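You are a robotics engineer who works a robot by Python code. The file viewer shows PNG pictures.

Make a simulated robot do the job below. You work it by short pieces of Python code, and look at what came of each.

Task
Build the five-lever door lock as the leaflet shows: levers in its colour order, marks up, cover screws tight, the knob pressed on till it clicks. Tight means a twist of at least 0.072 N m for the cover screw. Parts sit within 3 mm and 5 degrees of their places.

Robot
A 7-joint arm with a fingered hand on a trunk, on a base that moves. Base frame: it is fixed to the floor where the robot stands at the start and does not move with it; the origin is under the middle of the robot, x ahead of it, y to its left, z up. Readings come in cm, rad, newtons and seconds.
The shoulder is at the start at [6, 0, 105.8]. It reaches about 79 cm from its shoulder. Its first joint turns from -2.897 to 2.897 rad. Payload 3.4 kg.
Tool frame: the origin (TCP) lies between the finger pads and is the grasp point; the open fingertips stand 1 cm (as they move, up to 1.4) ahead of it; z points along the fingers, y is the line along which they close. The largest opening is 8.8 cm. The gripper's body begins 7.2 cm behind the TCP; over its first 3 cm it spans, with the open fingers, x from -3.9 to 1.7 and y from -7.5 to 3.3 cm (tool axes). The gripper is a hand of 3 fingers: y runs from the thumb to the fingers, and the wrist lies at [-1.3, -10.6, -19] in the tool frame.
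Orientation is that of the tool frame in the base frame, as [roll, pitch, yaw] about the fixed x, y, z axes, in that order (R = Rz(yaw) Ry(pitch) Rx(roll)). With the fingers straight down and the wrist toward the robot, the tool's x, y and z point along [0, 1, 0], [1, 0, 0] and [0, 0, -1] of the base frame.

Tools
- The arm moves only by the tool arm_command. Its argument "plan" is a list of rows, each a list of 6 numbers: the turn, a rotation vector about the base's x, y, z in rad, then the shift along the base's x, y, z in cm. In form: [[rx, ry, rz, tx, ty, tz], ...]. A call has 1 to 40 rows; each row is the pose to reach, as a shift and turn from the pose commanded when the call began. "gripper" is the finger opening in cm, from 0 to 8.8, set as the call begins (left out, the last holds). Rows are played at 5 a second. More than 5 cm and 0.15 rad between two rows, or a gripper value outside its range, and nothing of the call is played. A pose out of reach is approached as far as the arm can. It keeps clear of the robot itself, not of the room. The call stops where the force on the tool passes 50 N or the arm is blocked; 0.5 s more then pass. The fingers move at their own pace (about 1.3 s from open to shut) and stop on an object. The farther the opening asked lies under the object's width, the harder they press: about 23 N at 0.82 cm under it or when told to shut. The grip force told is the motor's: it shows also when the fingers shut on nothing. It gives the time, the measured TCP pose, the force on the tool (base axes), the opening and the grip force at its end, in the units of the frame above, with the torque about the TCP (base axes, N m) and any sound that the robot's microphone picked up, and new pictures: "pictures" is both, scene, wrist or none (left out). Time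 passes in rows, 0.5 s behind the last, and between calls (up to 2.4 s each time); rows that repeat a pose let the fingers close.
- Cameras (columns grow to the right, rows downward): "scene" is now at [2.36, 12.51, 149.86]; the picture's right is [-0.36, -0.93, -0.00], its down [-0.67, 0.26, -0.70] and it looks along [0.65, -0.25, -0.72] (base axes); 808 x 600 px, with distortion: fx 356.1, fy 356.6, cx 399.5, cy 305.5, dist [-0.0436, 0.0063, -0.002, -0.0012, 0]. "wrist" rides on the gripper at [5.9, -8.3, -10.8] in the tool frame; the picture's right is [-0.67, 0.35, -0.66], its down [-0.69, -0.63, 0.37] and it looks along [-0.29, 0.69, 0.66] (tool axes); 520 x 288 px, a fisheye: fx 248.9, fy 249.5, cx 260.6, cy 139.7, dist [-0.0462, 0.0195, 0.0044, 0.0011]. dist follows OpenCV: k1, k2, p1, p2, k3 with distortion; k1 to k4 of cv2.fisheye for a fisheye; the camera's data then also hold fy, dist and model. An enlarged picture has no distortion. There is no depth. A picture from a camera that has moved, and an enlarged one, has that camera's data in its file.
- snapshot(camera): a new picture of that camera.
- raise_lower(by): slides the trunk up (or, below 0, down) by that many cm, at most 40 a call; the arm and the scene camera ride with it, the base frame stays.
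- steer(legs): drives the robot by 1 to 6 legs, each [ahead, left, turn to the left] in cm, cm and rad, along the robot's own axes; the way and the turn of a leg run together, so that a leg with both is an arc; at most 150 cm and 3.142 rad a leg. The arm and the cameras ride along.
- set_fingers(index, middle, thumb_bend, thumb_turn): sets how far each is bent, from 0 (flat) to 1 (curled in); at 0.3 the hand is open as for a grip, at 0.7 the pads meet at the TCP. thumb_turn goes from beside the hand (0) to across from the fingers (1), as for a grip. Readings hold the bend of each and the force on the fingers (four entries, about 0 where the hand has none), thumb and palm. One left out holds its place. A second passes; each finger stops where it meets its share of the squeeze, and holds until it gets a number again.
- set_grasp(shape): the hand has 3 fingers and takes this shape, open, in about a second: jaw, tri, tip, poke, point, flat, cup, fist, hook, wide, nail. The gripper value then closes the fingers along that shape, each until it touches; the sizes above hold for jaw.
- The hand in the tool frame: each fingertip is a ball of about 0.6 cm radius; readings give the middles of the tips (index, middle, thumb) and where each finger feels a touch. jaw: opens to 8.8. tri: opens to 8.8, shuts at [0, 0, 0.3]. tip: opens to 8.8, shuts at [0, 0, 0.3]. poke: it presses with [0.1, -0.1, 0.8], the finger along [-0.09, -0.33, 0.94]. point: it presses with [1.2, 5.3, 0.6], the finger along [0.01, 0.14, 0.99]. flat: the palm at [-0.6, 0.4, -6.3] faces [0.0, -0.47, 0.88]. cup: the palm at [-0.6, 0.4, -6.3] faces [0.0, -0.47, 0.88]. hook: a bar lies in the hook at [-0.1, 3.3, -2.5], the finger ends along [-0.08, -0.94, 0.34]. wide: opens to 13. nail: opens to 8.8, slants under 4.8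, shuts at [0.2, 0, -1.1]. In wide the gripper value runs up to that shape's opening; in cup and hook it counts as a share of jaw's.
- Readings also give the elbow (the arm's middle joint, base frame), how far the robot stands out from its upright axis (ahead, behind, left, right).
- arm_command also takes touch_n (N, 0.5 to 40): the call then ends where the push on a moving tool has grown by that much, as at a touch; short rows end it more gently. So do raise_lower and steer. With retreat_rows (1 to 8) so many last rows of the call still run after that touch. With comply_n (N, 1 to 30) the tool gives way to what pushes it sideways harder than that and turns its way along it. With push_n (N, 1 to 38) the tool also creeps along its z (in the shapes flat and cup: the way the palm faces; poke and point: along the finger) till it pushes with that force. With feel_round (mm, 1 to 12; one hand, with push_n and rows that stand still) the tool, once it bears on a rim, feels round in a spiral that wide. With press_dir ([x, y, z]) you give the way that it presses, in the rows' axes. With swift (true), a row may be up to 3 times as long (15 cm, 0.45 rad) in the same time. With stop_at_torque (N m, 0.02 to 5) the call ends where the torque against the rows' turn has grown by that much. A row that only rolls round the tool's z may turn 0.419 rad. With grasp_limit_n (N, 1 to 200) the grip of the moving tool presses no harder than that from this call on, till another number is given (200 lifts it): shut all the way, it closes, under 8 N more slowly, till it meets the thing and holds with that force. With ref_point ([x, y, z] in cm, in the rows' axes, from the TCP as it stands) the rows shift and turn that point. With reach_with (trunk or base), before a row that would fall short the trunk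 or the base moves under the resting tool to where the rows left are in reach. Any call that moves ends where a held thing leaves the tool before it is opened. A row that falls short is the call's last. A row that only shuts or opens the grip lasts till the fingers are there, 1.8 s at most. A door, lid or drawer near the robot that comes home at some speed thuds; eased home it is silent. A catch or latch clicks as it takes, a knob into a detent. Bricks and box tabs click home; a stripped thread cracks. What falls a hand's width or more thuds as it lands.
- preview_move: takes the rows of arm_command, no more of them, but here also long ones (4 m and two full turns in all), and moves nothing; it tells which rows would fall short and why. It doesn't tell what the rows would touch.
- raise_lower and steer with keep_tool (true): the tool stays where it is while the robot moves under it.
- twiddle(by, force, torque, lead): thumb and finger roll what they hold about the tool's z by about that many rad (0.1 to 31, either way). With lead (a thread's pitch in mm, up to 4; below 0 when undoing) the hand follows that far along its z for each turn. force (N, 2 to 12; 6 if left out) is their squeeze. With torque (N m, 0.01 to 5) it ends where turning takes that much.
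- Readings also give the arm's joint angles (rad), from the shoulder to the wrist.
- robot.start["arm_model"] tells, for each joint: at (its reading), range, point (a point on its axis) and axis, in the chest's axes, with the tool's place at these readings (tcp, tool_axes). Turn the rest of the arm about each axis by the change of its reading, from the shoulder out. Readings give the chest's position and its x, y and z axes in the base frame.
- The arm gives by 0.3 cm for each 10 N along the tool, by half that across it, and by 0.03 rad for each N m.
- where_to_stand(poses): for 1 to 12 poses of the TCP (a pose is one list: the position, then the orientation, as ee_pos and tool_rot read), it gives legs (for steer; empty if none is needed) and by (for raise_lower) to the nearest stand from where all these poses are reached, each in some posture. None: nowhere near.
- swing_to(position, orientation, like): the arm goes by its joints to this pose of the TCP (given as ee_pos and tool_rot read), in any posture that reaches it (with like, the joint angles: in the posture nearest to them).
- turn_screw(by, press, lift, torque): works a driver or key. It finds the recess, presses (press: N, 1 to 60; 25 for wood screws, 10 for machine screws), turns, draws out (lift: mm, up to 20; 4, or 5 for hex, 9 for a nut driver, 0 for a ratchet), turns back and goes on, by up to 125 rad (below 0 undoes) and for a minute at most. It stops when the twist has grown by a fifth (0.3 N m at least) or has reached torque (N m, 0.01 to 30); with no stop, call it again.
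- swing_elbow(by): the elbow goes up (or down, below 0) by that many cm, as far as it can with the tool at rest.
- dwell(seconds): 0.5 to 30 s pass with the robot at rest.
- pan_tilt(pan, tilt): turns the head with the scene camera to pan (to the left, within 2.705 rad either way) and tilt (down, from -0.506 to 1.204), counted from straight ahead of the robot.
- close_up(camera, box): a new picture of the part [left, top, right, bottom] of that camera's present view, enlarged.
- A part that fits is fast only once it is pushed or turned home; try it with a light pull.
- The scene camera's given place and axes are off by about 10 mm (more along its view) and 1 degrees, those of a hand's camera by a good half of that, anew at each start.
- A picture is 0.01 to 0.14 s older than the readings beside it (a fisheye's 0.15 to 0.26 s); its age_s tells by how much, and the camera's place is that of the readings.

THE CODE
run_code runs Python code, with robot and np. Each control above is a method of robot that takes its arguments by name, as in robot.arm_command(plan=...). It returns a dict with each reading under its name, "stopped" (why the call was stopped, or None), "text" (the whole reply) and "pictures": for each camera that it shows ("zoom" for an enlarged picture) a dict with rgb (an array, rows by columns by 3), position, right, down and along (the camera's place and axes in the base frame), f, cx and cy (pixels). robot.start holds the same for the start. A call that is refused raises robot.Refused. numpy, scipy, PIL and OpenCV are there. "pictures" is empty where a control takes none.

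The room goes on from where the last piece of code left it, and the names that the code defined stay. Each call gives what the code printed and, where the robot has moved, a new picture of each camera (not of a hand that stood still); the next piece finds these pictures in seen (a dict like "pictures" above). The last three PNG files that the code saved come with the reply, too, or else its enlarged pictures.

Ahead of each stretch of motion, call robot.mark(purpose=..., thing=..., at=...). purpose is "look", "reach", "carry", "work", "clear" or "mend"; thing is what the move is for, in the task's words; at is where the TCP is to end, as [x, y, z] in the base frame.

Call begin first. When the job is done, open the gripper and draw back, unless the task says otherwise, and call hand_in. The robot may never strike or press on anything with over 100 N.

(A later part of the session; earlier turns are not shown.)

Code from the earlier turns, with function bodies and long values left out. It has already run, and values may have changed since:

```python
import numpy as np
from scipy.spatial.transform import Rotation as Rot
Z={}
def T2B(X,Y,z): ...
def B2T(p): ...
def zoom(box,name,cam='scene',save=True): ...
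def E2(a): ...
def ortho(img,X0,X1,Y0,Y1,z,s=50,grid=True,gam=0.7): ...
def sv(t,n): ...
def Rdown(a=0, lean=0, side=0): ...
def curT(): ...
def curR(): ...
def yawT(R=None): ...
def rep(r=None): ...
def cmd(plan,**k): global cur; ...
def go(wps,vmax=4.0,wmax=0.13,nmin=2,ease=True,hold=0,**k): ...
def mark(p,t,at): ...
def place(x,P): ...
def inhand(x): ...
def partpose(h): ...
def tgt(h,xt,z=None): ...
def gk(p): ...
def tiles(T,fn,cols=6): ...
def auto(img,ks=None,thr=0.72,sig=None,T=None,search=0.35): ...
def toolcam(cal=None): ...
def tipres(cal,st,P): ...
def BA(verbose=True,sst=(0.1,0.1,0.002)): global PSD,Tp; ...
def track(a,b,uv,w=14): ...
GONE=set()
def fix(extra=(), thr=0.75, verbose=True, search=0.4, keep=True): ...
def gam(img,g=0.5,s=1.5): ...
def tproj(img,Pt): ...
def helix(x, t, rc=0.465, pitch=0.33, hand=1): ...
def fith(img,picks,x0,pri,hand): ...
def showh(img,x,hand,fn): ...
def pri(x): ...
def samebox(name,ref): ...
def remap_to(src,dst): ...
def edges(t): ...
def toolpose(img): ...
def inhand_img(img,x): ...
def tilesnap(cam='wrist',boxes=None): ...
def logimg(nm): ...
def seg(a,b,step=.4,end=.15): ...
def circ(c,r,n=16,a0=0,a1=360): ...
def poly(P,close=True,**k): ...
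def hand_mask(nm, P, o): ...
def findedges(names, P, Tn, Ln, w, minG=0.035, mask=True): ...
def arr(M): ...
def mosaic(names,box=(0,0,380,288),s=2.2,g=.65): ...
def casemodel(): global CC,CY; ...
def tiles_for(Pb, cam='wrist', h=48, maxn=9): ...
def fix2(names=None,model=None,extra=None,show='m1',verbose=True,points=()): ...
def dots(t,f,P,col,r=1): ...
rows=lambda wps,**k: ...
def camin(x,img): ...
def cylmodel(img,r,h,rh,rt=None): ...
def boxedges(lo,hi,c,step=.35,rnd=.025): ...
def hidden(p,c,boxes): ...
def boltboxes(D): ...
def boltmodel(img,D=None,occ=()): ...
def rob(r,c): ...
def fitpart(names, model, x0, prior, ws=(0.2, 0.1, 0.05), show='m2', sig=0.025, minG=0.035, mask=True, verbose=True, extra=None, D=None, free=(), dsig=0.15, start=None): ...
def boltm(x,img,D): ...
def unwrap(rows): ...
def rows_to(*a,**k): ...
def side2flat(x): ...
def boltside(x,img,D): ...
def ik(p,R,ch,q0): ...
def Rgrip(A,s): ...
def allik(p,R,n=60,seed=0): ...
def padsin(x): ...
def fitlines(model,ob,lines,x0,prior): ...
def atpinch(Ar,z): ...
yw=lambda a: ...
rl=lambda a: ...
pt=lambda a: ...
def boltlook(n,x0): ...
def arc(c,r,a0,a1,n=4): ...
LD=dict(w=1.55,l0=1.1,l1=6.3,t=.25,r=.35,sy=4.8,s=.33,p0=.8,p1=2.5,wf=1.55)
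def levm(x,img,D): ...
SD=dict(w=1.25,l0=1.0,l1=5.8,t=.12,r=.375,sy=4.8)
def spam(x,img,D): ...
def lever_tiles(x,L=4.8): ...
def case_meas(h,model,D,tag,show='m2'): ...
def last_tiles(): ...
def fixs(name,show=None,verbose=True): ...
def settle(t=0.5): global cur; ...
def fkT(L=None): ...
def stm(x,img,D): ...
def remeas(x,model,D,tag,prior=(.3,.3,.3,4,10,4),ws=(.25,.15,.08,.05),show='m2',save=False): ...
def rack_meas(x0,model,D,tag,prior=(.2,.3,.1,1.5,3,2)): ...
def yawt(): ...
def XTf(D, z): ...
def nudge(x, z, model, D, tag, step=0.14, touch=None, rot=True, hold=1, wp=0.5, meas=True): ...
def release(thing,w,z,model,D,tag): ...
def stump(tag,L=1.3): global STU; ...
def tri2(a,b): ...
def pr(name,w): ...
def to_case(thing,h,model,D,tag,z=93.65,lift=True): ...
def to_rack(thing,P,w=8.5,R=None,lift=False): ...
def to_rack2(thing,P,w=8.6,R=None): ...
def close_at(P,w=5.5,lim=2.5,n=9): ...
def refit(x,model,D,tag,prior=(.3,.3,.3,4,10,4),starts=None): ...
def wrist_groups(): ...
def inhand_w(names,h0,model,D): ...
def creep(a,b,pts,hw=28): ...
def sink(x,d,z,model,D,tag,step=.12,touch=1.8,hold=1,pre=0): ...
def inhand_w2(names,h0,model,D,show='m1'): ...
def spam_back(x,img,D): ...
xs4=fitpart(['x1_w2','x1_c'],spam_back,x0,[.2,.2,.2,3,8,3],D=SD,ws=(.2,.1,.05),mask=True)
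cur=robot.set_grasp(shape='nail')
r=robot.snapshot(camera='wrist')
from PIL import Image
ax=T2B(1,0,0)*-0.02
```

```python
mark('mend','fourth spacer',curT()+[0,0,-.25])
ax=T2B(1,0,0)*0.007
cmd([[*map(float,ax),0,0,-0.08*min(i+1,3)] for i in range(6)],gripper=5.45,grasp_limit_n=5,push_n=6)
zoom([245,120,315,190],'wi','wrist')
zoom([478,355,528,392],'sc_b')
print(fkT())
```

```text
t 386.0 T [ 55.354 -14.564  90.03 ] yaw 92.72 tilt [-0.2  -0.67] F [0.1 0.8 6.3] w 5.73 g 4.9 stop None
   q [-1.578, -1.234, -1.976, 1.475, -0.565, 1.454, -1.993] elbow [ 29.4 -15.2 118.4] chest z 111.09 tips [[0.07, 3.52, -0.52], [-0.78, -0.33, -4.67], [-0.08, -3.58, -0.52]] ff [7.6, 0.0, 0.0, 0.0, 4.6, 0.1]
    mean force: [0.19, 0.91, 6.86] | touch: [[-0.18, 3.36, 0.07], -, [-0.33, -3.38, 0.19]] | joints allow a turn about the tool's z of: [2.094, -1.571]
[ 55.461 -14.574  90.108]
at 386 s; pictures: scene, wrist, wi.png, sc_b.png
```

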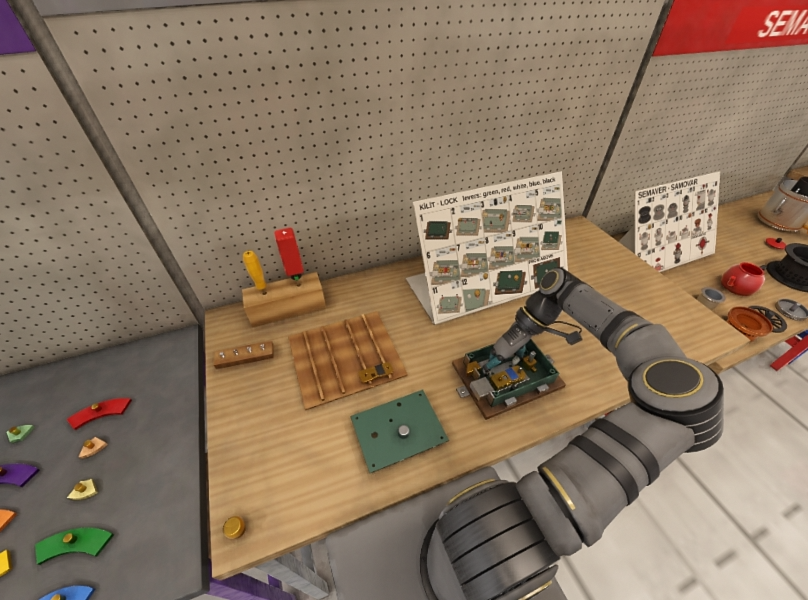

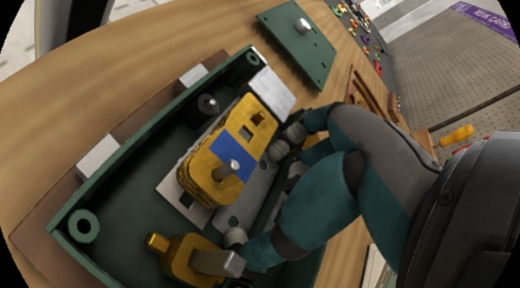

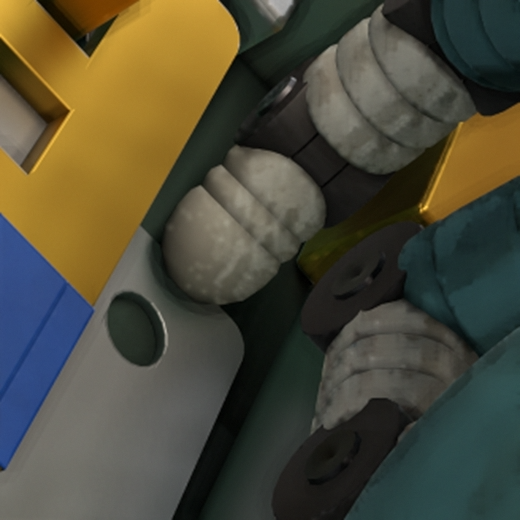

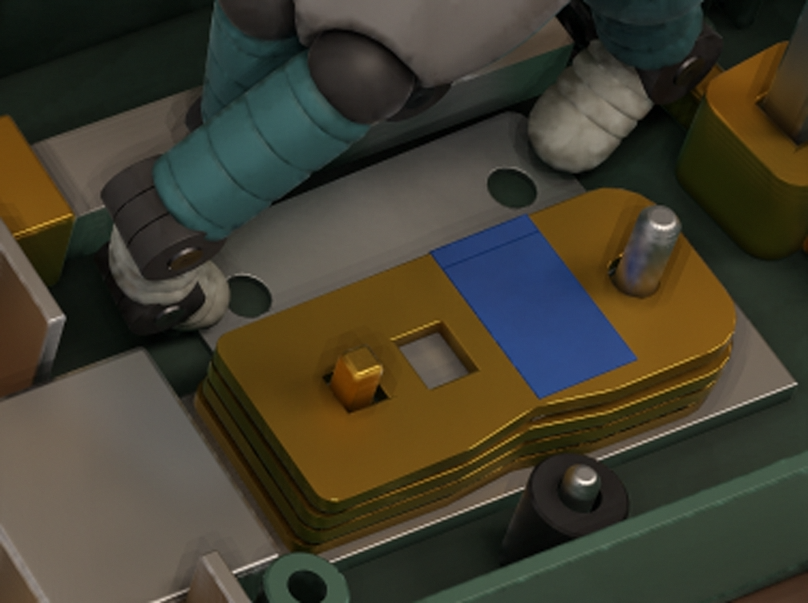

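```python
mark('mend','fourth spacer',curT()+[0,0,.6])
cmd([[0,0,0,0,0,z] for z in (.15,.3,.5,.75,.75,.75)])
zoom([245,120,315,190],'wi','wrist')
zoom([478,355,528,392],'sc_b')
print(fkT())
```

```text
t 387.3 T [ 55.456 -14.56   90.47 ] yaw 92.55 tilt [-0.13 -0.9 ] F [-0.2 -0.1  0.5] w 5.8 g 5.4 stop None
   q [-1.574, -1.225, -1.967, 1.478, -0.56, 1.461, -1.988] elbow [ 29.  -15.  118.6] chest z 111.09 tips [[-0.04, 3.42, -0.47], [-0.78, -0.33, -4.67], [-0.08, -3.58, -0.52]] ff [3.9, 0.1, 0.0, 0.1, 3.8, 0.0]
    mean force: [-0.13, -0.08, -0.5] | touch: [[-0.35, 3.41, 0.16], -, [-0.3, -3.4, 0.23]] | joints allow a turn about the tool's z of: [2.094, -1.571]
[ 55.47  -14.55   90.642]
at 387 s; pictures: scene, wrist, wi.png, sc_b.png
```

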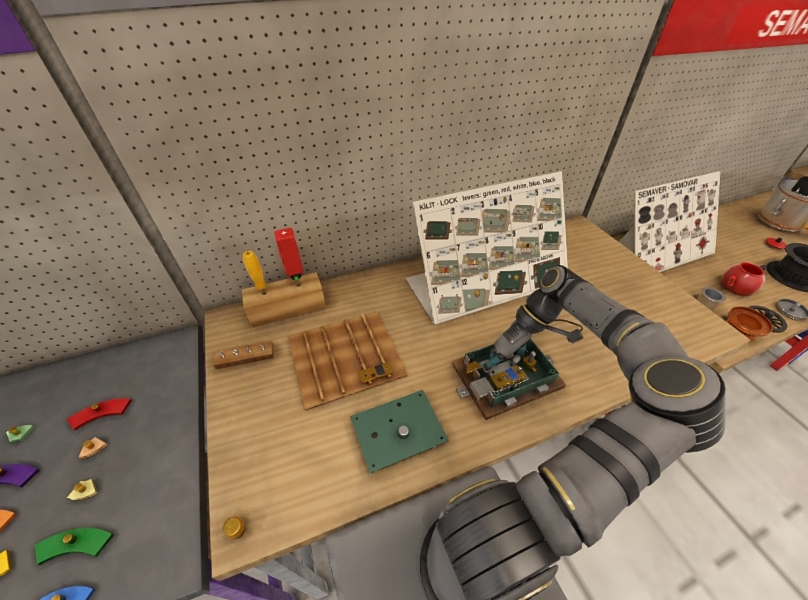

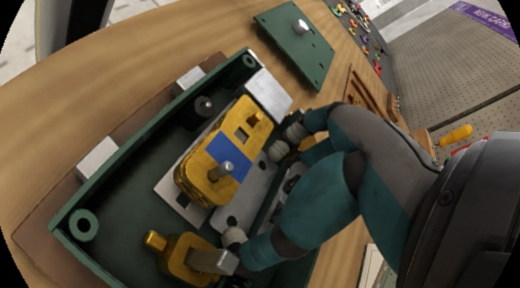

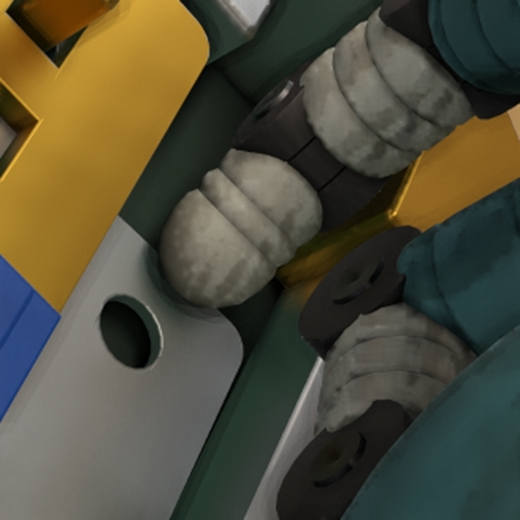

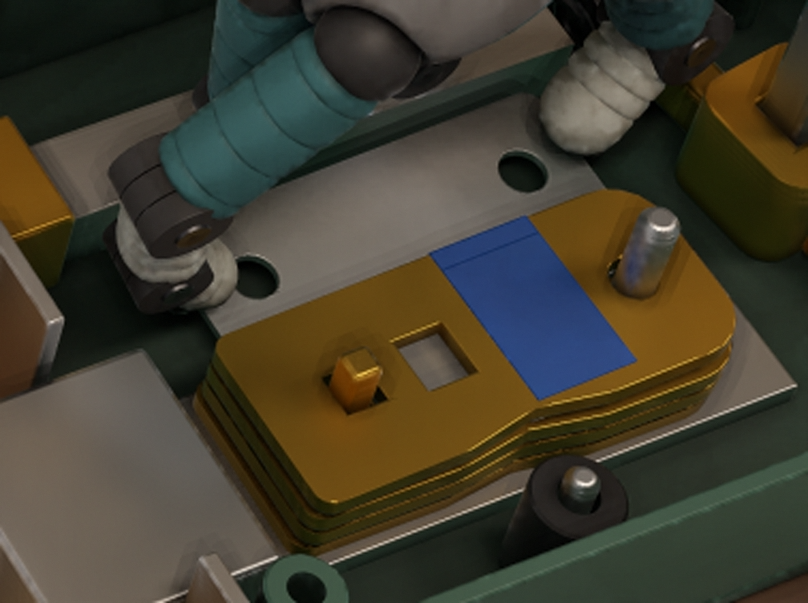

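```python
x=remeas(xs4+np.array([0,0.03,0.45,0,0,0]),spam,SD,'n1',prior=(.2,.2,.3,3,10,3))
h=inhand(x);print('inhand',h[0],Rot.from_matrix(h[1]).as_euler('xyz',degrees=True))
print([place(x,np.array([a,b,0])).round(2) for a in (-1.225,1.225) for b in (-1.02,5.785)])
```

```text
fix2 n 111 inl 111 rms 0.012 T [ 55.511 -14.563  90.432] read [ 55.456 -14.56   90.47 ] yaw 92.62 g [ 0.02 -0.03  0.04] [-0.05  0.1  -0.13]
fixs n 182 inl 179 rms 0.008 g [ 0.01  0.03 -0.01] [ 0.05 -0.01  0.01]
part [ 55.367 -16.971  90.242  -0.28   -2.249   1.659] sd [0.01 0.   0.01 0.17 0.61 0.14] n 106 inl 97 rms 0.017 {}
stump hole [ 55.23  -12.198  90.219] err piv [ 2.96  -0.452] err stump [ 2.875 -0.548] fk [ 55.47  -14.55   90.642]
inhand [ 0.253 -2.396  0.227] [-179.413    2.513 -178.997]
[array([ 54.17, -18.03,  90.2 ]), array([ 53.98, -11.22,  90.17]), array([ 56.62, -17.96,  90.3 ]), array([ 56.42, -11.15,  90.26])]
at 387 s; pictures: m2.png
```

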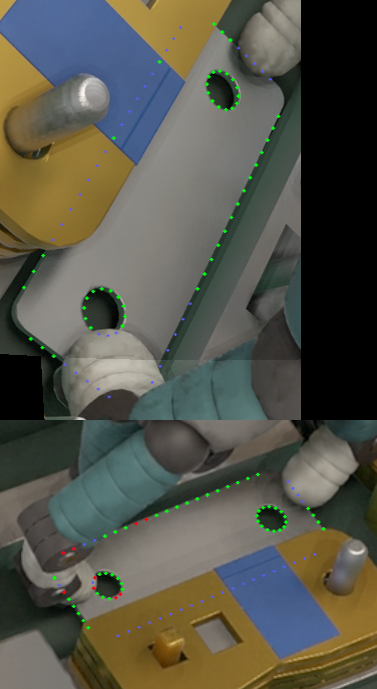

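```python
xt=XTf(SD,93.75);print(xt)
P,R=tgt(h,xt);print(P,B2T(R[:,2]),B2T(R[:,1]))
c=curT()
Rz=E2(np.radians(-1.66))@curR()
mark('mend','fourth spacer',P)
go([(c+[0.1,0,0.15],Rz),(c+[0.12,0.05,1.9],Rz),(c+[0.0,0.25,3.45],Rz),(np.r_[c[0]-.9,P[1],P[2]+.15],Rz),(P+[0,0,.12],Rz)],vmax=0.8,hold=2,touch_n=3)
x=remeas(partpose(h),spam,SD,'n2',prior=(.2,.2,.3,3,10,3))
h=inhand(x);print('inhand',h[0],Rot.from_matrix(h[1]).as_euler('xyz',degrees=True))
```

```text
[ 52.407 -16.472  93.75    0.      0.      0.612]
[ 52.603 -14.067  93.943] [-0.044 -0.011 -0.999] [-0.028  1.    -0.009]
t 390.8 T [ 52.527 -13.988  94.13 ] yaw 91.06 tilt [-0.21 -0.9 ] F [-0.5  0.9 -0.2] w 5.79 g 4.8 stop None
   q [-1.426, -1.129, -1.885, 1.62, -0.513, 1.475, -1.955] elbow [ 25.7 -13.7 121.1] chest z 111.09 tips [[-0.04, 3.42, -0.47], [-0.7, -0.2, -4.8], [-0.08, -3.58, -0.52]] ff [3.9, 0.0, 0.0, 0.0, 3.9, 0.0]
    mean force: [-0.3, 0.8, -0.66] | touch: [[-0.52, 3.36, 0.09], -, [-0.47, -3.41, 0.14]] | joints allow a turn about the tool's z of: [2.269, -1.571]
fix2 n 102 inl 102 rms 0.012 T [ 52.587 -14.001  94.225] read [ 52.527 -13.988  94.13 ] yaw 91.05 g [-0.    0.01  0.02] [-0.01  0.15 -0.02]
fixs n 185 inl 181 rms 0.009 g [-0.    0.03 -0.01] [ 0.04 -0.01 -0.  ]
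part [ 52.448 -16.381  93.95   -0.479  -4.504   0.312] sd [0.01 0.01 0.01 0.18 0.46 0.13] n 137 inl 134 rms 0.018 {}
stump hole [ 52.425 -11.607  93.911] err piv [0.041 0.138] err stump [0.07  0.043] fk [ 52.548 -13.994  94.311]
inhand [ 0.182 -2.373  0.312] [-179.599    4.605 -179.188]
at 391 s; pictures: scene, wrist, m2.png
```

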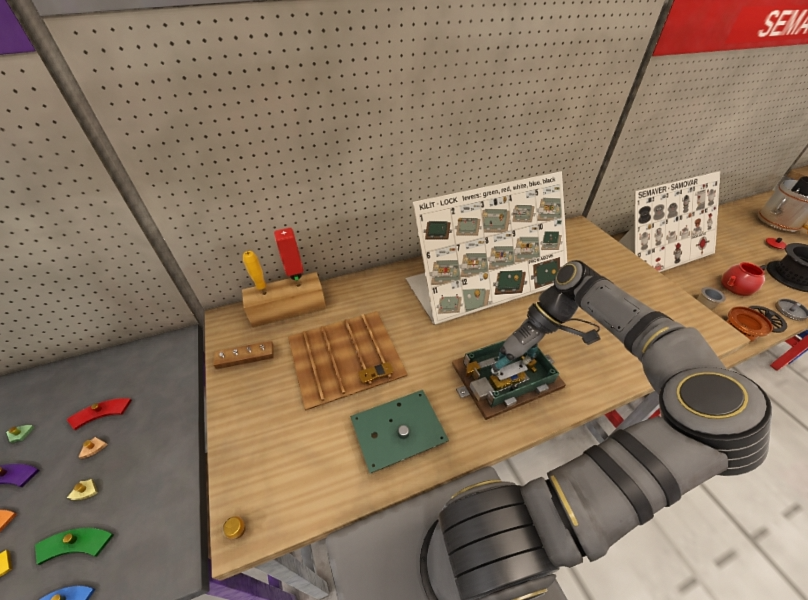

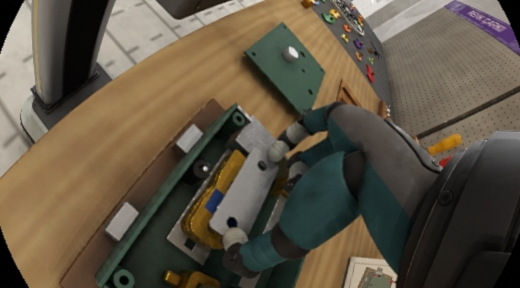

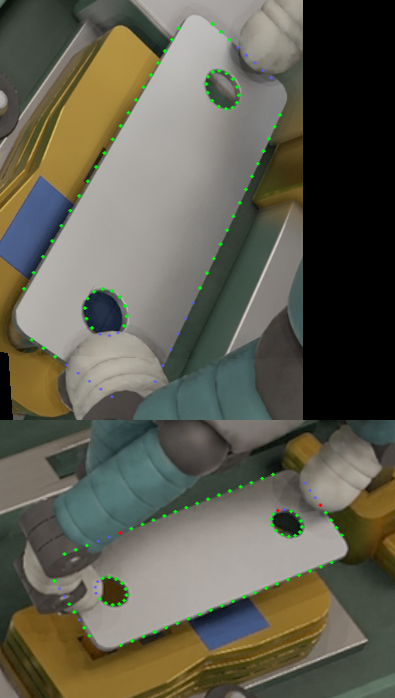

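```python
mark('mend','fourth spacer',[52.54,-14.08,92.2])
x=sink(x,(-0.055,-0.10),93.15,spam,SD,'n3',step=.13,touch=1.5,hold=1,pre=1)
h=inhand(x);print('inhand',h[0],Rot.from_matrix(h[1]).as_euler('xyz',degrees=True))
```

```text
t 393.2 T [ 52.347 -14.134  93.22 ] yaw 91.06 tilt [-0.21 -0.78] F [-0.6 -0.9 -0.9] w 5.79 g 5.6 stop None
   q [-1.431, -1.145, -1.899, 1.618, -0.527, 1.464, -1.96] elbow [ 25.7 -14.3 120.9] chest z 111.09 tips [[-0.04, 3.42, -0.47], [-0.7, -0.2, -4.8], [-0.08, -3.58, -0.52]] ff [3.8, 0.0, 0.1, 0.0, 3.8, 0.1]
    touch: [[-0.55, 3.46, 0.15], -, [-0.43, -3.38, 0.2]] | joints allow a turn about the tool's z of: [2.269, -1.571]
asked [-0.055 -0.1   -0.8  ] fk [-0.049 -0.111 -0.867]
fix2 n 103 inl 103 rms 0.012 T [ 52.505 -14.193  93.377] read [ 52.347 -14.134  93.22 ] yaw 91.02 g [ 0.05 -0.02  0.01] [-0.09  0.09  0.02]
fixs n 191 inl 187 rms 0.008 g [ 0.    0.03 -0.02] [ 0.05 -0.    0.01]
part [ 52.398 -16.533  93.035  -0.163  -5.644   0.406] sd [0.01 0.01 0.01 0.17 0.47 0.11] n 139 inl 133 rms 0.014 {}
stump hole [ 52.366 -11.758  93.022] err piv [-0.009 -0.014] err stump [ 0.011 -0.108] fk [ 52.499 -14.105  93.444]
inhand [ 0.147 -2.333  0.377] [-179.313    5.848 -179.299]
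at 393 s; pictures: scene, wrist, m2.png
```

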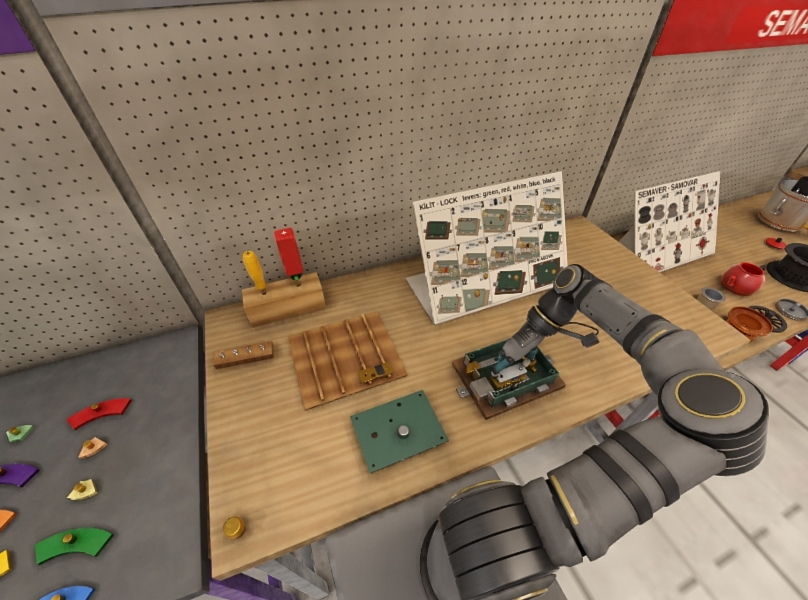

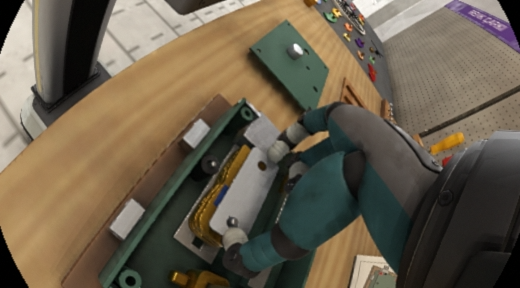

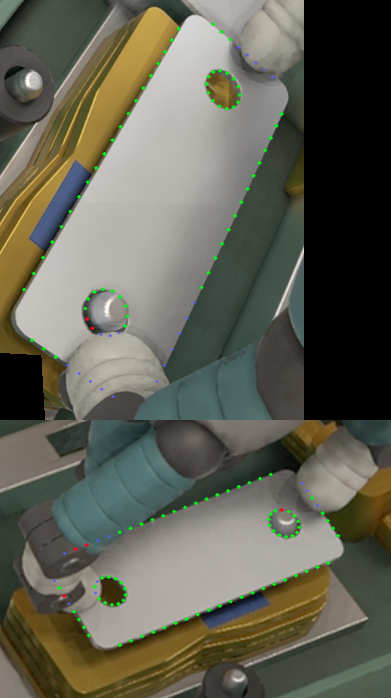

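```python
x=sink(x,(-0.005,0.065),92.0,spam,SD,'n4',step=.13,touch=1.5,hold=1,pre=1)
h=inhand(x);print('inhand',h[0],Rot.from_matrix(h[1]).as_euler('xyz',degrees=True))
```

```text
t 395.7 T [ 52.515 -14.021  92.3  ] yaw 91.06 tilt [-0.21 -0.78] F [-0.1  1.1  0.4] w 5.79 g 5.0 stop None
   q [-1.436, -1.161, -1.915, 1.621, -0.541, 1.445, -1.963] elbow [ 25.8 -14.2 120.3] chest z 111.09 tips [[-0.04, 3.42, -0.47], [-0.7, -0.2, -4.8], [-0.08, -3.58, -0.52]] ff [3.9, 0.0, 0.0, 0.0, 3.8, 0.0]
    touch: [[-0.55, 3.49, 0.11], -, [-0.43, -3.42, 0.21]] | joints allow a turn about the tool's z of: [2.269, -1.571]
asked [-0.005  0.065 -1.035] fk [-0.005  0.012 -1.009]
fix2 n 99 inl 99 rms 0.011 T [ 52.498 -14.071  92.351] read [ 52.515 -14.021  92.3  ] yaw 90.99 g [0.11 0.04 0.01] [-0.08  0.17  0.01]
fixs n 191 inl 186 rms 0.008 g [-0.    0.02 -0.02] [0.05 0.   0.  ]
part [ 52.405 -16.453  92.025   0.143  -4.328   0.597] sd [0.01 0.01 0.01 0.19 0.44 0.12] n 128 inl 118 rms 0.014 {}
stump hole [ 52.354 -11.678  92.037] err piv [-0.002  0.066] err stump [-0.001 -0.028] fk [ 52.494 -14.092  92.435]
inhand [ 0.133 -2.374  0.359] [-179.054    4.552 -179.548]
at 396 s; pictures: scene, wrist, m2.png
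```

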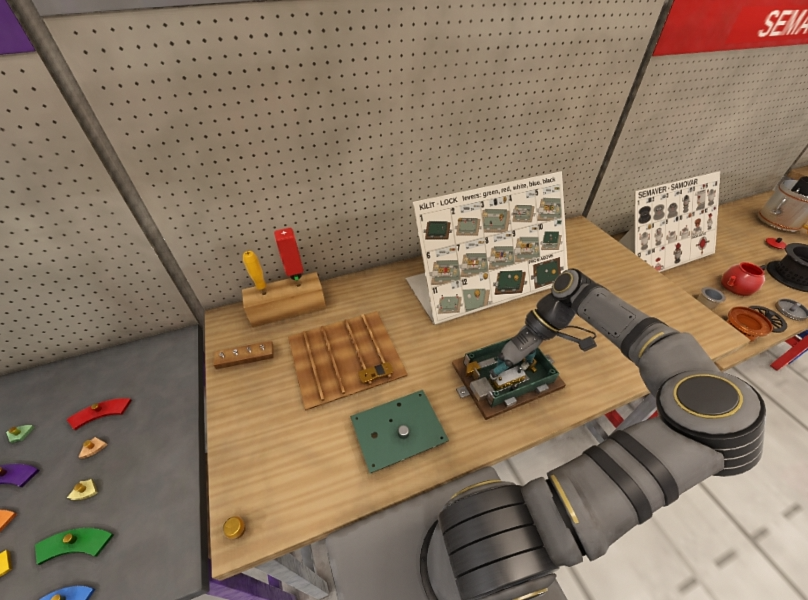

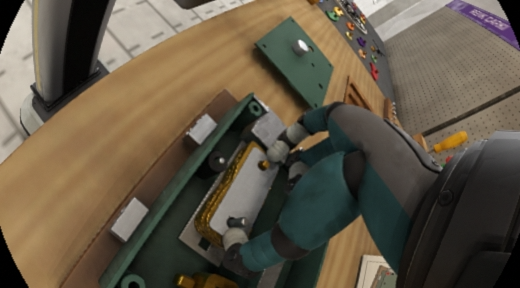

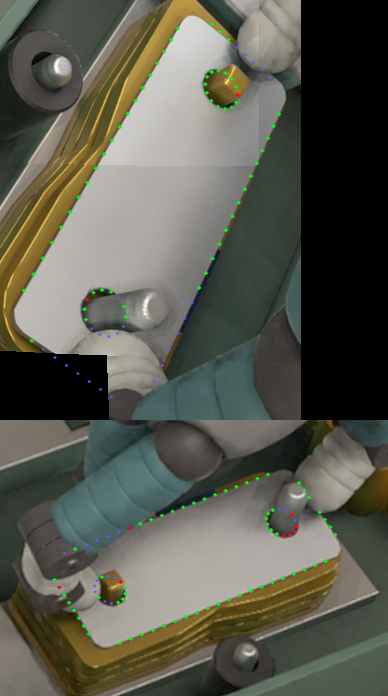

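```python
mark('clear','fourth spacer',curT()+[0,0,2.2])
cmd([[0,0,0,0,0,z] for z in (0,0,0.05,0.2,0.6,1.3,2.2,2.2)],gripper=6.2)
x=remeas(XTf(SD,91.87),spam,SD,'n5',prior=(.1,.1,.3,3,3,2),save=True)
zoom([478,355,528,392],'sc_b')
```

```text
t 398.5 T [ 52.393 -14.154  94.44 ] yaw 91.06 tilt [-0.21 -0.78] F [-0.2 -0.3  0.7] w 6.15 g 0.1 stop None
   q [-1.422, -1.129, -1.876, 1.616, -0.515, 1.485, -1.951] elbow [ 25.2 -13.9 121.3] chest z 111.09 tips [[0.01, 3.62, -0.27], [-0.66, -0.26, -3.88], [-0.01, -3.69, -0.3]] ff [0.0, 0.0, 0.0, 0.1, 0.1, 0.0]
    joints allow a turn about the tool's z of: [2.269, -1.571]
fix2 n 95 inl 95 rms 0.010 T [ 52.451 -14.18   94.32 ] read [ 52.393 -14.154  94.44 ] yaw 91.01 g [-0.01  0.01  0.02] [-0.08 -0.01 -0.13]
fixs n 182 inl 175 rms 0.007 g [ 0.    0.02 -0.  ] [ 0.04 -0.01  0.01]
part [ 52.382 -16.45   91.893  -0.201   3.882   0.588] sd [0.01 0.01 0.01 0.17 0.32 0.13] n 151 inl 139 rms 0.014 {}
stump hole [ 52.332 -11.675  91.876] err piv [-0.025  0.069] err stump [-0.023 -0.025] fk [ 52.49  -14.122  94.626]
at 399 s; pictures: scene, wrist, n5_c.png, m2.png, sc_b.png
```

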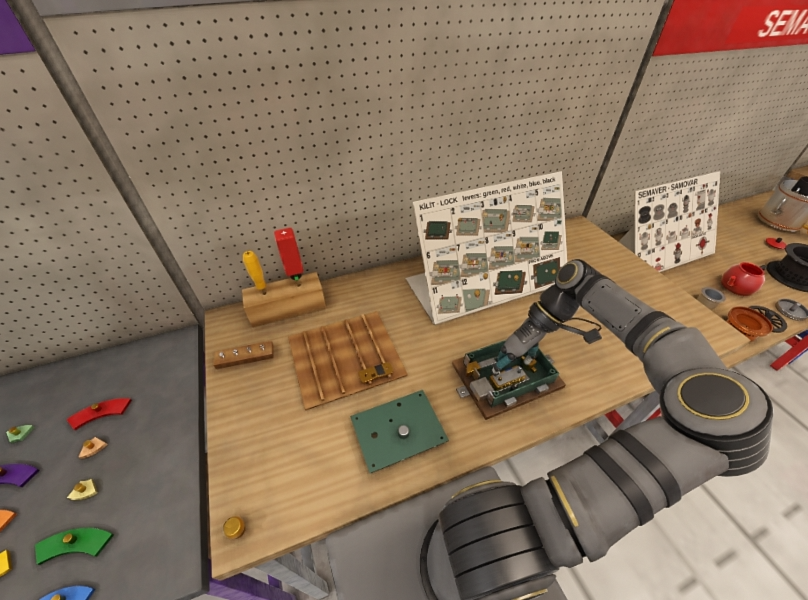

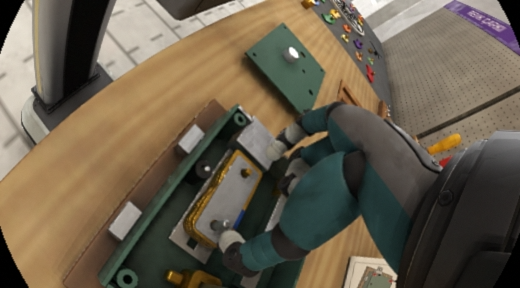

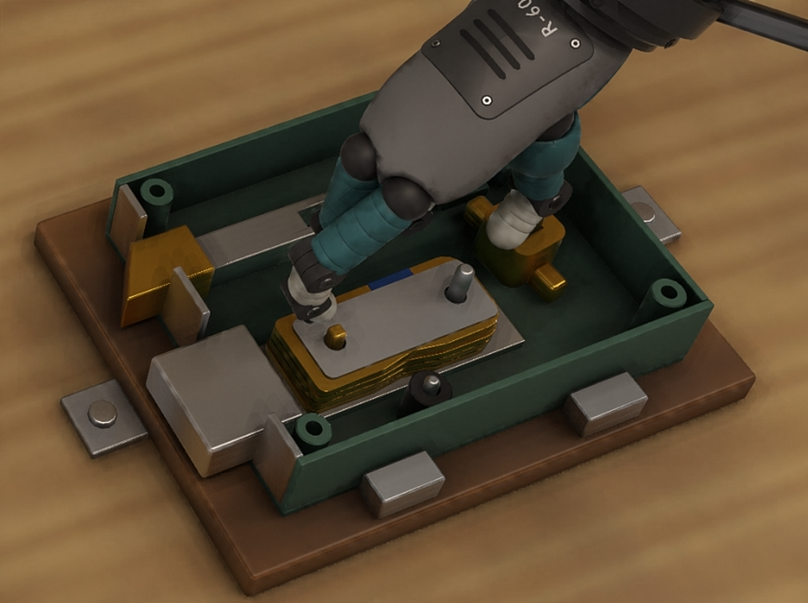

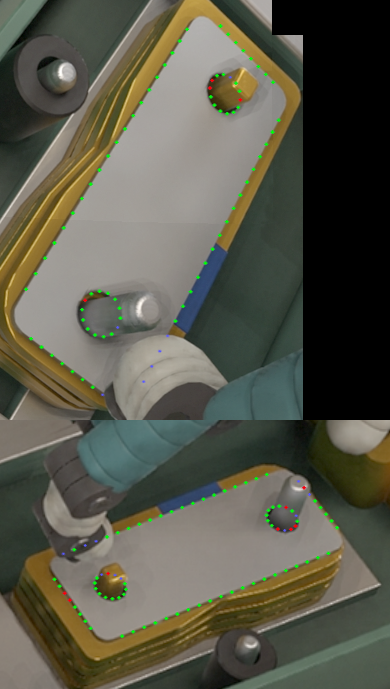

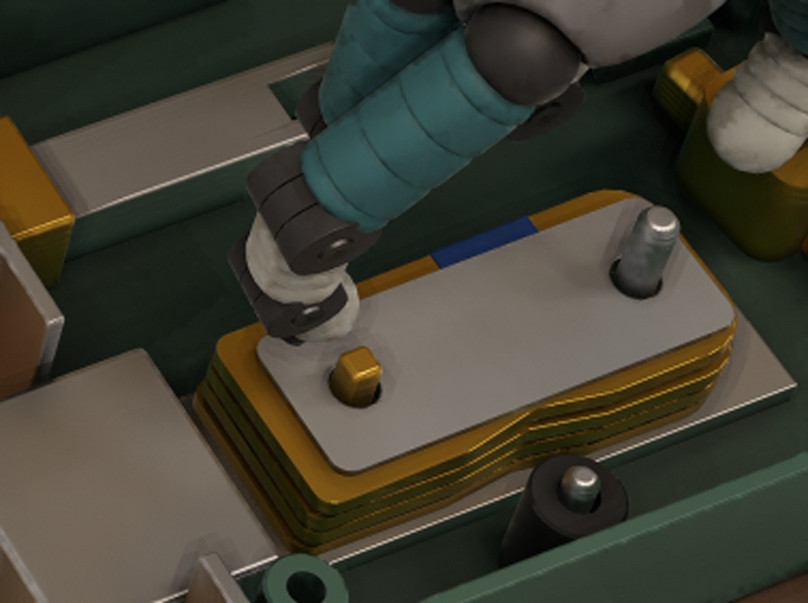

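```python
print([k for k in Z if Z[k]['cam']=='scene' and Z[k]['stand']==2][-120:])
L=last_tiles();L=[n for n in L if n[0]=='t' and n[1].isdigit() and '_' in n and n.split('_')[1].isdigit()];m=max(int(k[1:].split('_')[0]) for k in L);nm=[n for n in L if n.startswith('t%d_'%m)]+['n5_c']
for z0 in (91.83,91.88,91.93):
    y=fitpart(nm,spam,[52.39,-16.45,z0,0,0,.6],[.1,.1,.1,.3,.3,2],D=SD,ws=(.08,.05))
```

```text
['s32', 's33', 's35', 's36', 's37', 's38', 's39', 's40', 's41', 's42', 's42r', 'c3_rack', 'c3_case', 'g1_s', 'g2_s', 'g3_s', 'g4_s', 'g5_s', 'g6_s', 'g6_c', 'g7_c', 'g8_c', 'g9_c', 'g10_c', 'g11_c', 'g12_c', 's1_s', 's2_s', 's3_c', 's4_c', 's5_c', 's6_c', 's7_c', 'r1_s', 'r2_s', 'r4_rack', 'r4_s', 'r5_s', 'r6_s', 'r7_s', 'r8_s', 'r9_s', 'r10_s', 'r11_s', 'r12_s', 'r13_s', 'r14_s', 'r15_s', 'r16_c', 'r16_hs', 'r17_c', 'r18_c', 'r19_c', 't1_s', 't2_s', 't3_s', 't4_s', 't5_s', 't6_s', 't7_s', 't8_c', 't9_c', 't10_c', 't11_c', 'u0_c', 'u1_s', 'u2_s', 'u3_c', 'u4_c', 'u5_c', 'u6_c', 'u7_c', 'v1_s', 'v2_s', 'v3_s', 'v4_c', 'v5_c', 'v6_c', 'v7_c', 'b1_s', 'b2_s', 'b3_s', 'b4_c', 'b5_c', 'b6_c', 'b7_c', 'w1_s', 'w2_s', 'w3_s', 'w4_c', 'w5_c', 'w6_c', 'w7_c', 'x1_c', 'x1_s2', 'n1_s', 'n1_c', 'n1_st', 'n1_si', 'n2_s', 'n3_c', 'sc_a', 'sc_b', 'n2_c', 'n4_c', 'n5_c']
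part [ 52.38  -16.437  91.874  -0.317   0.567   0.76 ] sd [0.01 0.   0.01 0.15 0.25 0.12] n 146 inl 129 rms 0.016 {}
part [ 52.383 -16.454  91.894  -0.223   0.981   0.74 ] sd [0.01 0.01 0.01 0.15 0.25 0.13] n 152 inl 134 rms 0.022 {}
part [ 52.381 -16.454  91.895  -0.211   1.063   0.656] sd [0.01 0.01 0.01 0.15 0.25 0.13] n 153 inl 135 rms 0.022 {}
at 399 s; pictures: m2.png
```

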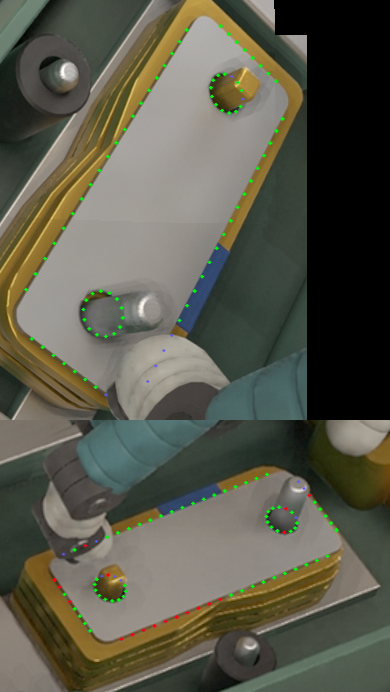

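```python
ts=[]
for n in ['c3_case','u0_c','x1_c','sc_a']:
    ts.append(ortho(n,50.5,57.5,-23,-18,91.15,s=60))
sv(np.hstack(ts),'fo')
ts=[]
for n in ['c3_case','u0_c','x1_c','sc_a']:
    ts.append(ortho(n,52,56,-22.5,-18.5,91.8,s=75))
sv(np.hstack(ts),'fo2')
```

```text
at 399 s; pictures: fo.png, fo2.png
```

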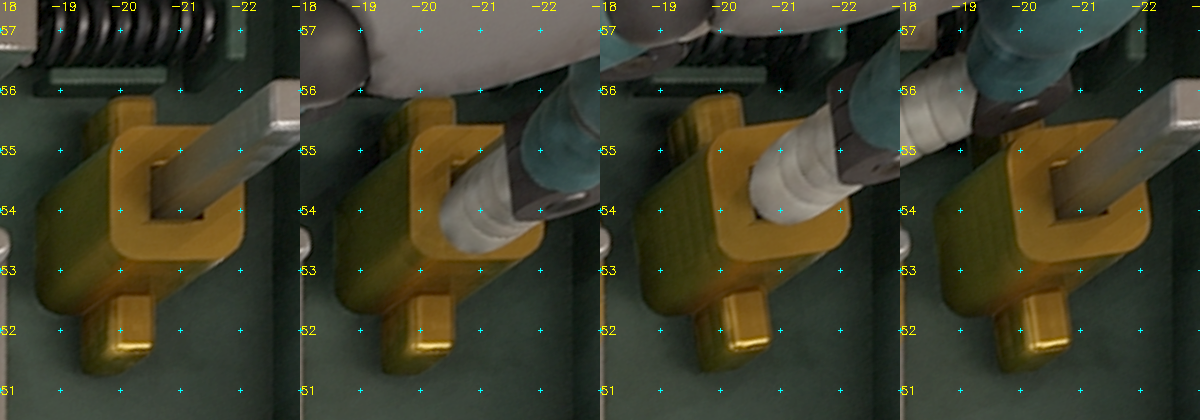

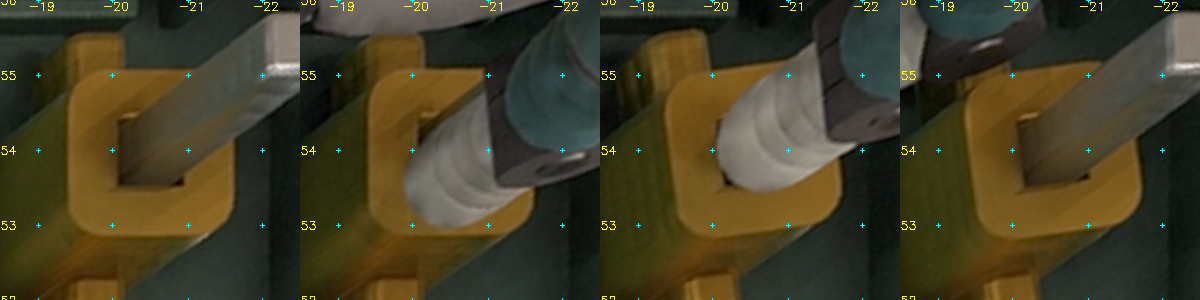

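```python
P=np.array([65.30,11.12,89.5]);RL=Rdown(90,1.3)
mark('reach','black lever',P)
cur=robot.set_grasp(shape='tip');rep()
to_rack2('black lever',P,w=8.6,R=RL)
xk,hk=rack_meas(np.array([65.30,8.62,89.33,0,0,0]),levm,LD,'k1')
```

```text
t 399.4 T [ 52.415 -14.159  94.45 ] yaw 91.06 tilt [-0.21 -0.78] F [ 0.3 -0.2  0.9] w 8.61 g 0.0 stop None
   q [-1.422, -1.129, -1.876, 1.616, -0.515, 1.485, -1.951] elbow [ 25.5 -13.9 121.3] chest z 111.09 tips [[-0.02, 4.81, 0.16], [-0.66, -0.26, -3.88], [0.13, -4.95, 0.16]] ff [0.1, 0.1, 0.0, 0.0, 0.0, 0.0]
t 402.4 T [65.36  11.229 89.67 ] yaw 89.80 tilt [0.12 1.24] F [-0.1 -0.1 -0.7] w 7.75 g 0.1 stop None
   q [-2.03, -1.173, -1.944, 1.758, -0.48, 0.946, -1.459] elbow [ 39.5 -10.2 120.1] chest z 111.07 tips [[0.06, 4.9, 0.23], [-0.66, -0.26, -3.88], [-0.02, -4.92, 0.17]] ff [0.1, 0.0, 0.0, 0.0, 0.0, 0.0]
    mean force: [0.37, -0.28, -0.47] | joints allow a turn about the tool's z of: [1.396, -2.269]
fix [('cBR', 2.2), ('cBL', 0.3), ('ckey', 0.2), ('cpiv', 0.3), ('cbig', 0.6), ('Kp', 1.4)] T [65.358 11.236 89.79 ] read [65.36  11.229 89.67 ] yaw 89.79 sd [0.02 0.02 0.02]
fk [65.361 11.291 89.929] tips [65.316 16.14  89.662] [65.361  6.321 89.517]
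part [65.305  8.627 89.362 -0.086  0.295 -0.012] sd [0.01 0.   0.01 0.15 0.27 0.12] n 161 inl 159 rms 0.009 {}
T [65.357 11.229 89.799] inhand [ 0.044 -2.611  0.382] [178.722  -0.375 179.814]
at 407 s; pictures: scene, wrist, k1_s.png, m2.png
```

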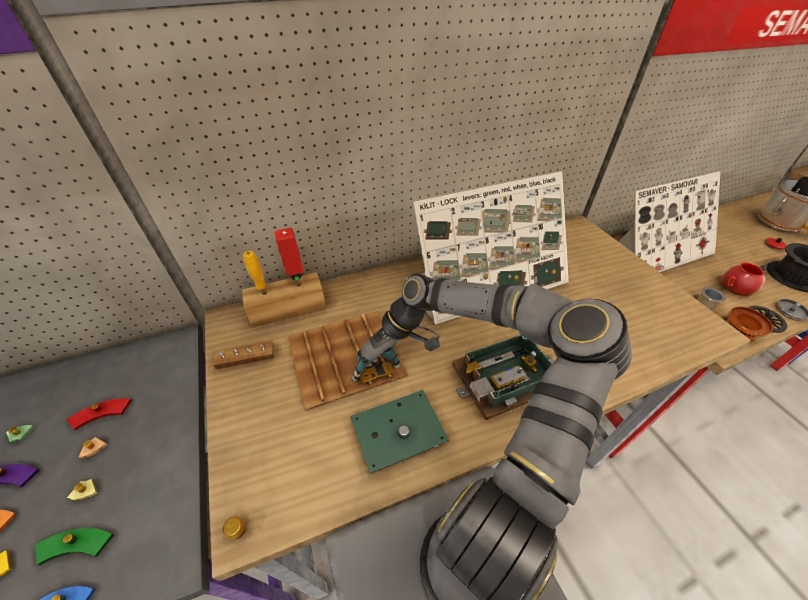

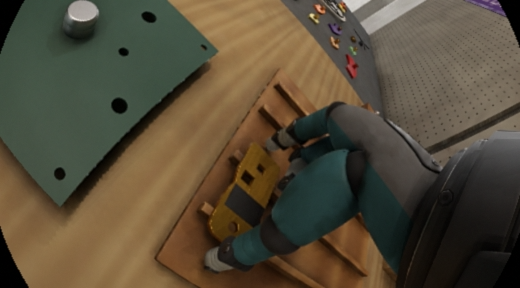

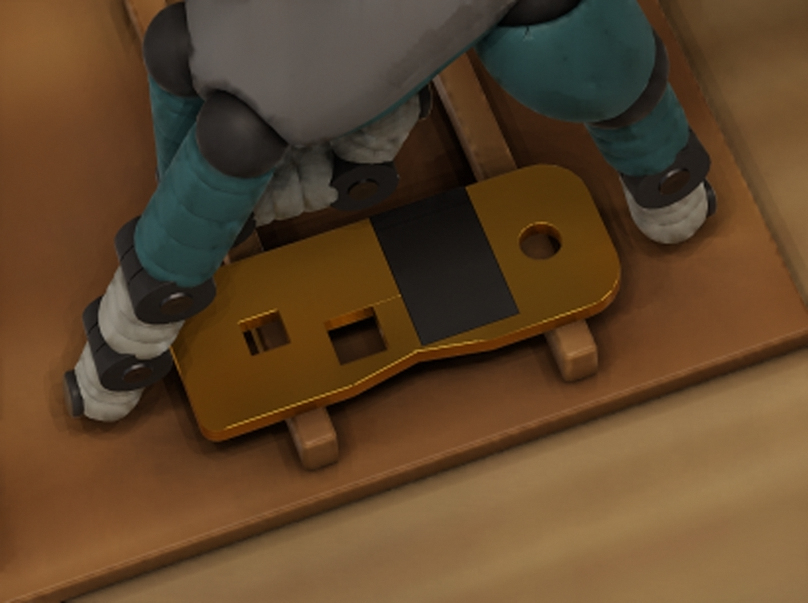

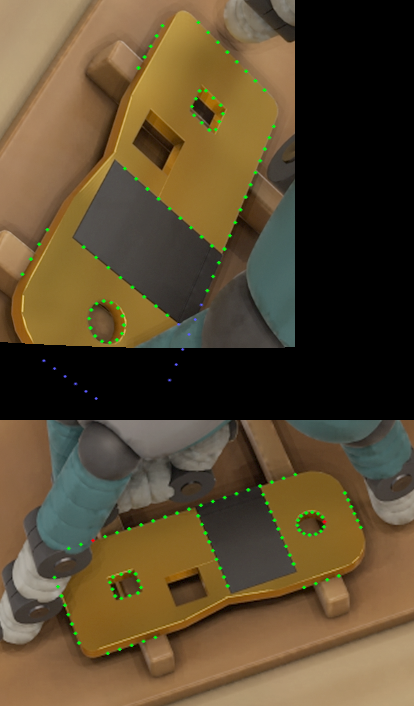

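```python
close_at([65.30,11.13,89.48],w=5.5,lim=5.0,n=9)
xk,hk=rack_meas(xk,levm,LD,'k2')
```

```text
t 410.5 T [65.28  11.179 89.46 ] yaw 89.80 tilt [0.12 1.24] F [-1.2  0.3  1.2] w 7.13 g 5.1 stop None
   q [-2.03, -1.18, -1.951, 1.754, -0.483, 0.944, -1.464] elbow [ 39.5 -10.4 119.8] chest z 111.07 tips [[-0.02, 4.16, 0.42], [-0.76, -0.14, -4.8], [0.06, -4.1, 0.3]] ff [4.5, 0.1, 0.0, 0.0, 4.8, 0.1]
    mean force: [-0.25, -0.39, 1.14] | touch: [[0.11, 3.64, 0.06], -, [0.13, -3.74, 0.04]] | joints allow a turn about the tool's z of: [1.396, -2.269]
part [65.302  8.592 89.37  -0.11   0.384 -0.013] sd [0.01 0.   0.01 0.15 0.28 0.12] n 155 inl 153 rms 0.009 {}
T [65.39  11.115 89.505] inhand [ 0.081 -2.526  0.083] [178.702  -0.465 179.849]
at 411 s; pictures: scene, wrist, k2_s.png, m2.png
```

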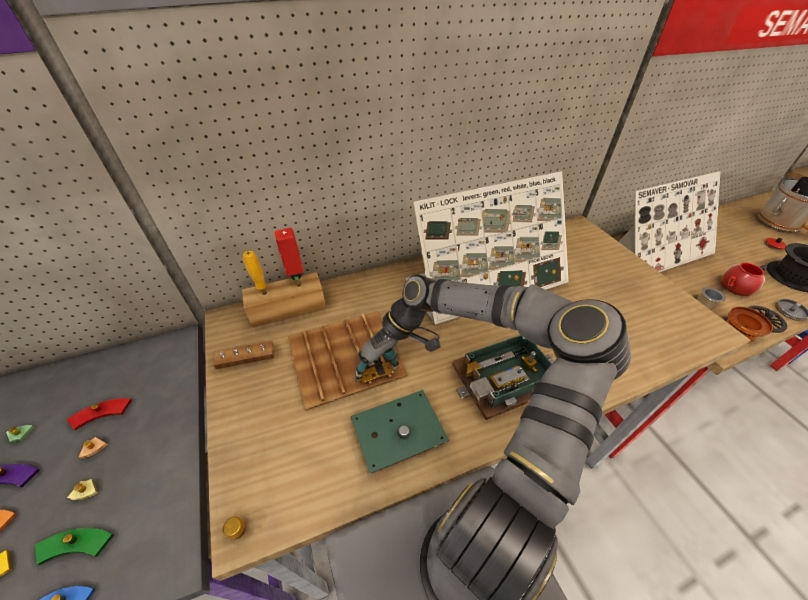

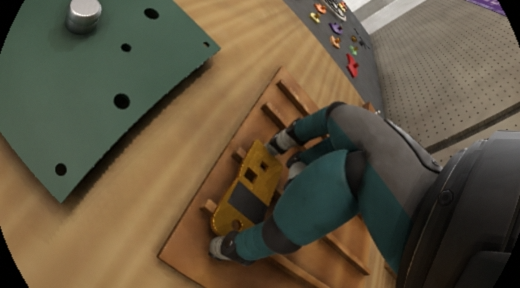

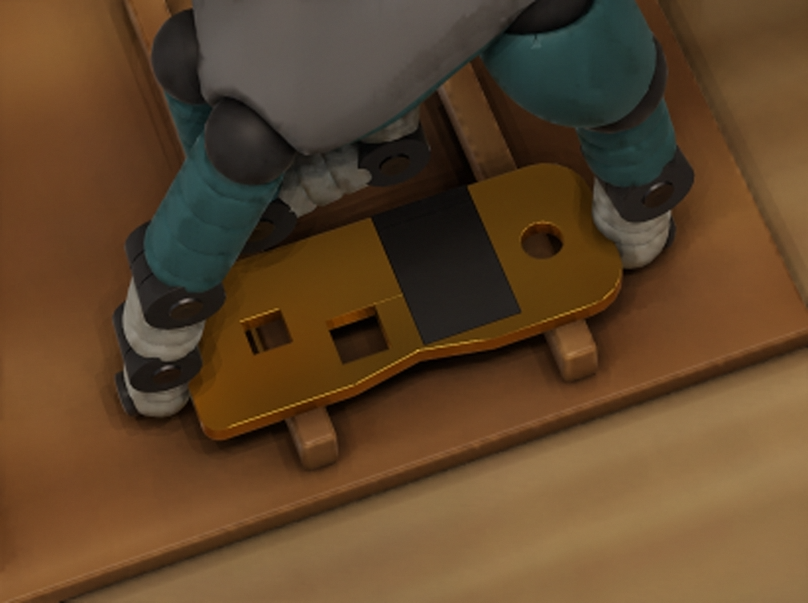

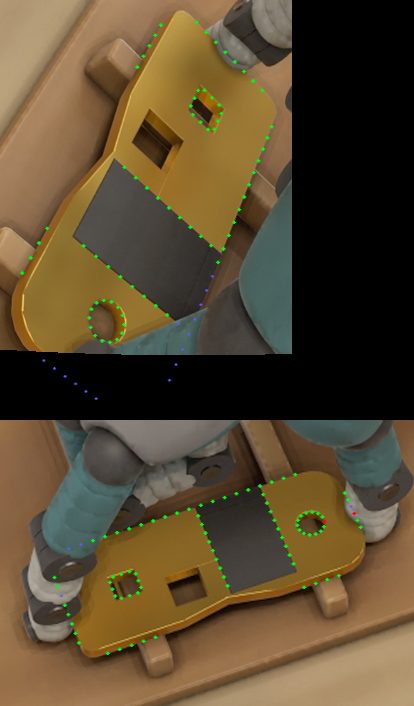

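```python
GONE.add('Kp') if isinstance(GONE,set) else GONE.append('Kp')
mark('carry','black lever',tgt(hk,XTf(LD,92.3))[0])
go([(curT()+[0,0,1.4],None)],vmax=0.7,hold=2)
xk,hk=rack_meas(partpose(hk),levm,LD,'k3',prior=(.2,.3,.3,3,8,2))
```

```text
t 411.7 T [65.279 11.096 90.84 ] yaw 89.80 tilt [0.12 1.24] F [ 0.6  0.4 -1.4] w 7.13 g 5.2 stop None
   q [-2.016, -1.155, -1.923, 1.761, -0.469, 0.963, -1.452] elbow [ 39.1 -10.8 120.4] chest z 111.06 tips [[-0.02, 4.16, 0.42], [-0.76, -0.14, -4.8], [0.06, -4.1, 0.3]] ff [4.8, 0.0, 0.0, 0.0, 4.7, 0.0]
    mean force: [-0.26, 0.11, -0.06] | touch: [[0.06, 3.7, 0.09], -, [0.03, -3.7, 0.15]] | joints allow a turn about the tool's z of: [1.396, -2.269]
part [65.26   8.578 90.654 -0.373  1.43  -0.131] sd [0.01 0.   0.01 0.16 0.28 0.13] n 153 inl 149 rms 0.014 {}
T [65.365 11.12  90.806] inhand [ 0.098 -2.545  0.097] [ 178.42    -1.57  -179.989]
at 412 s; pictures: scene, wrist, k3_s.png, m2.png
```

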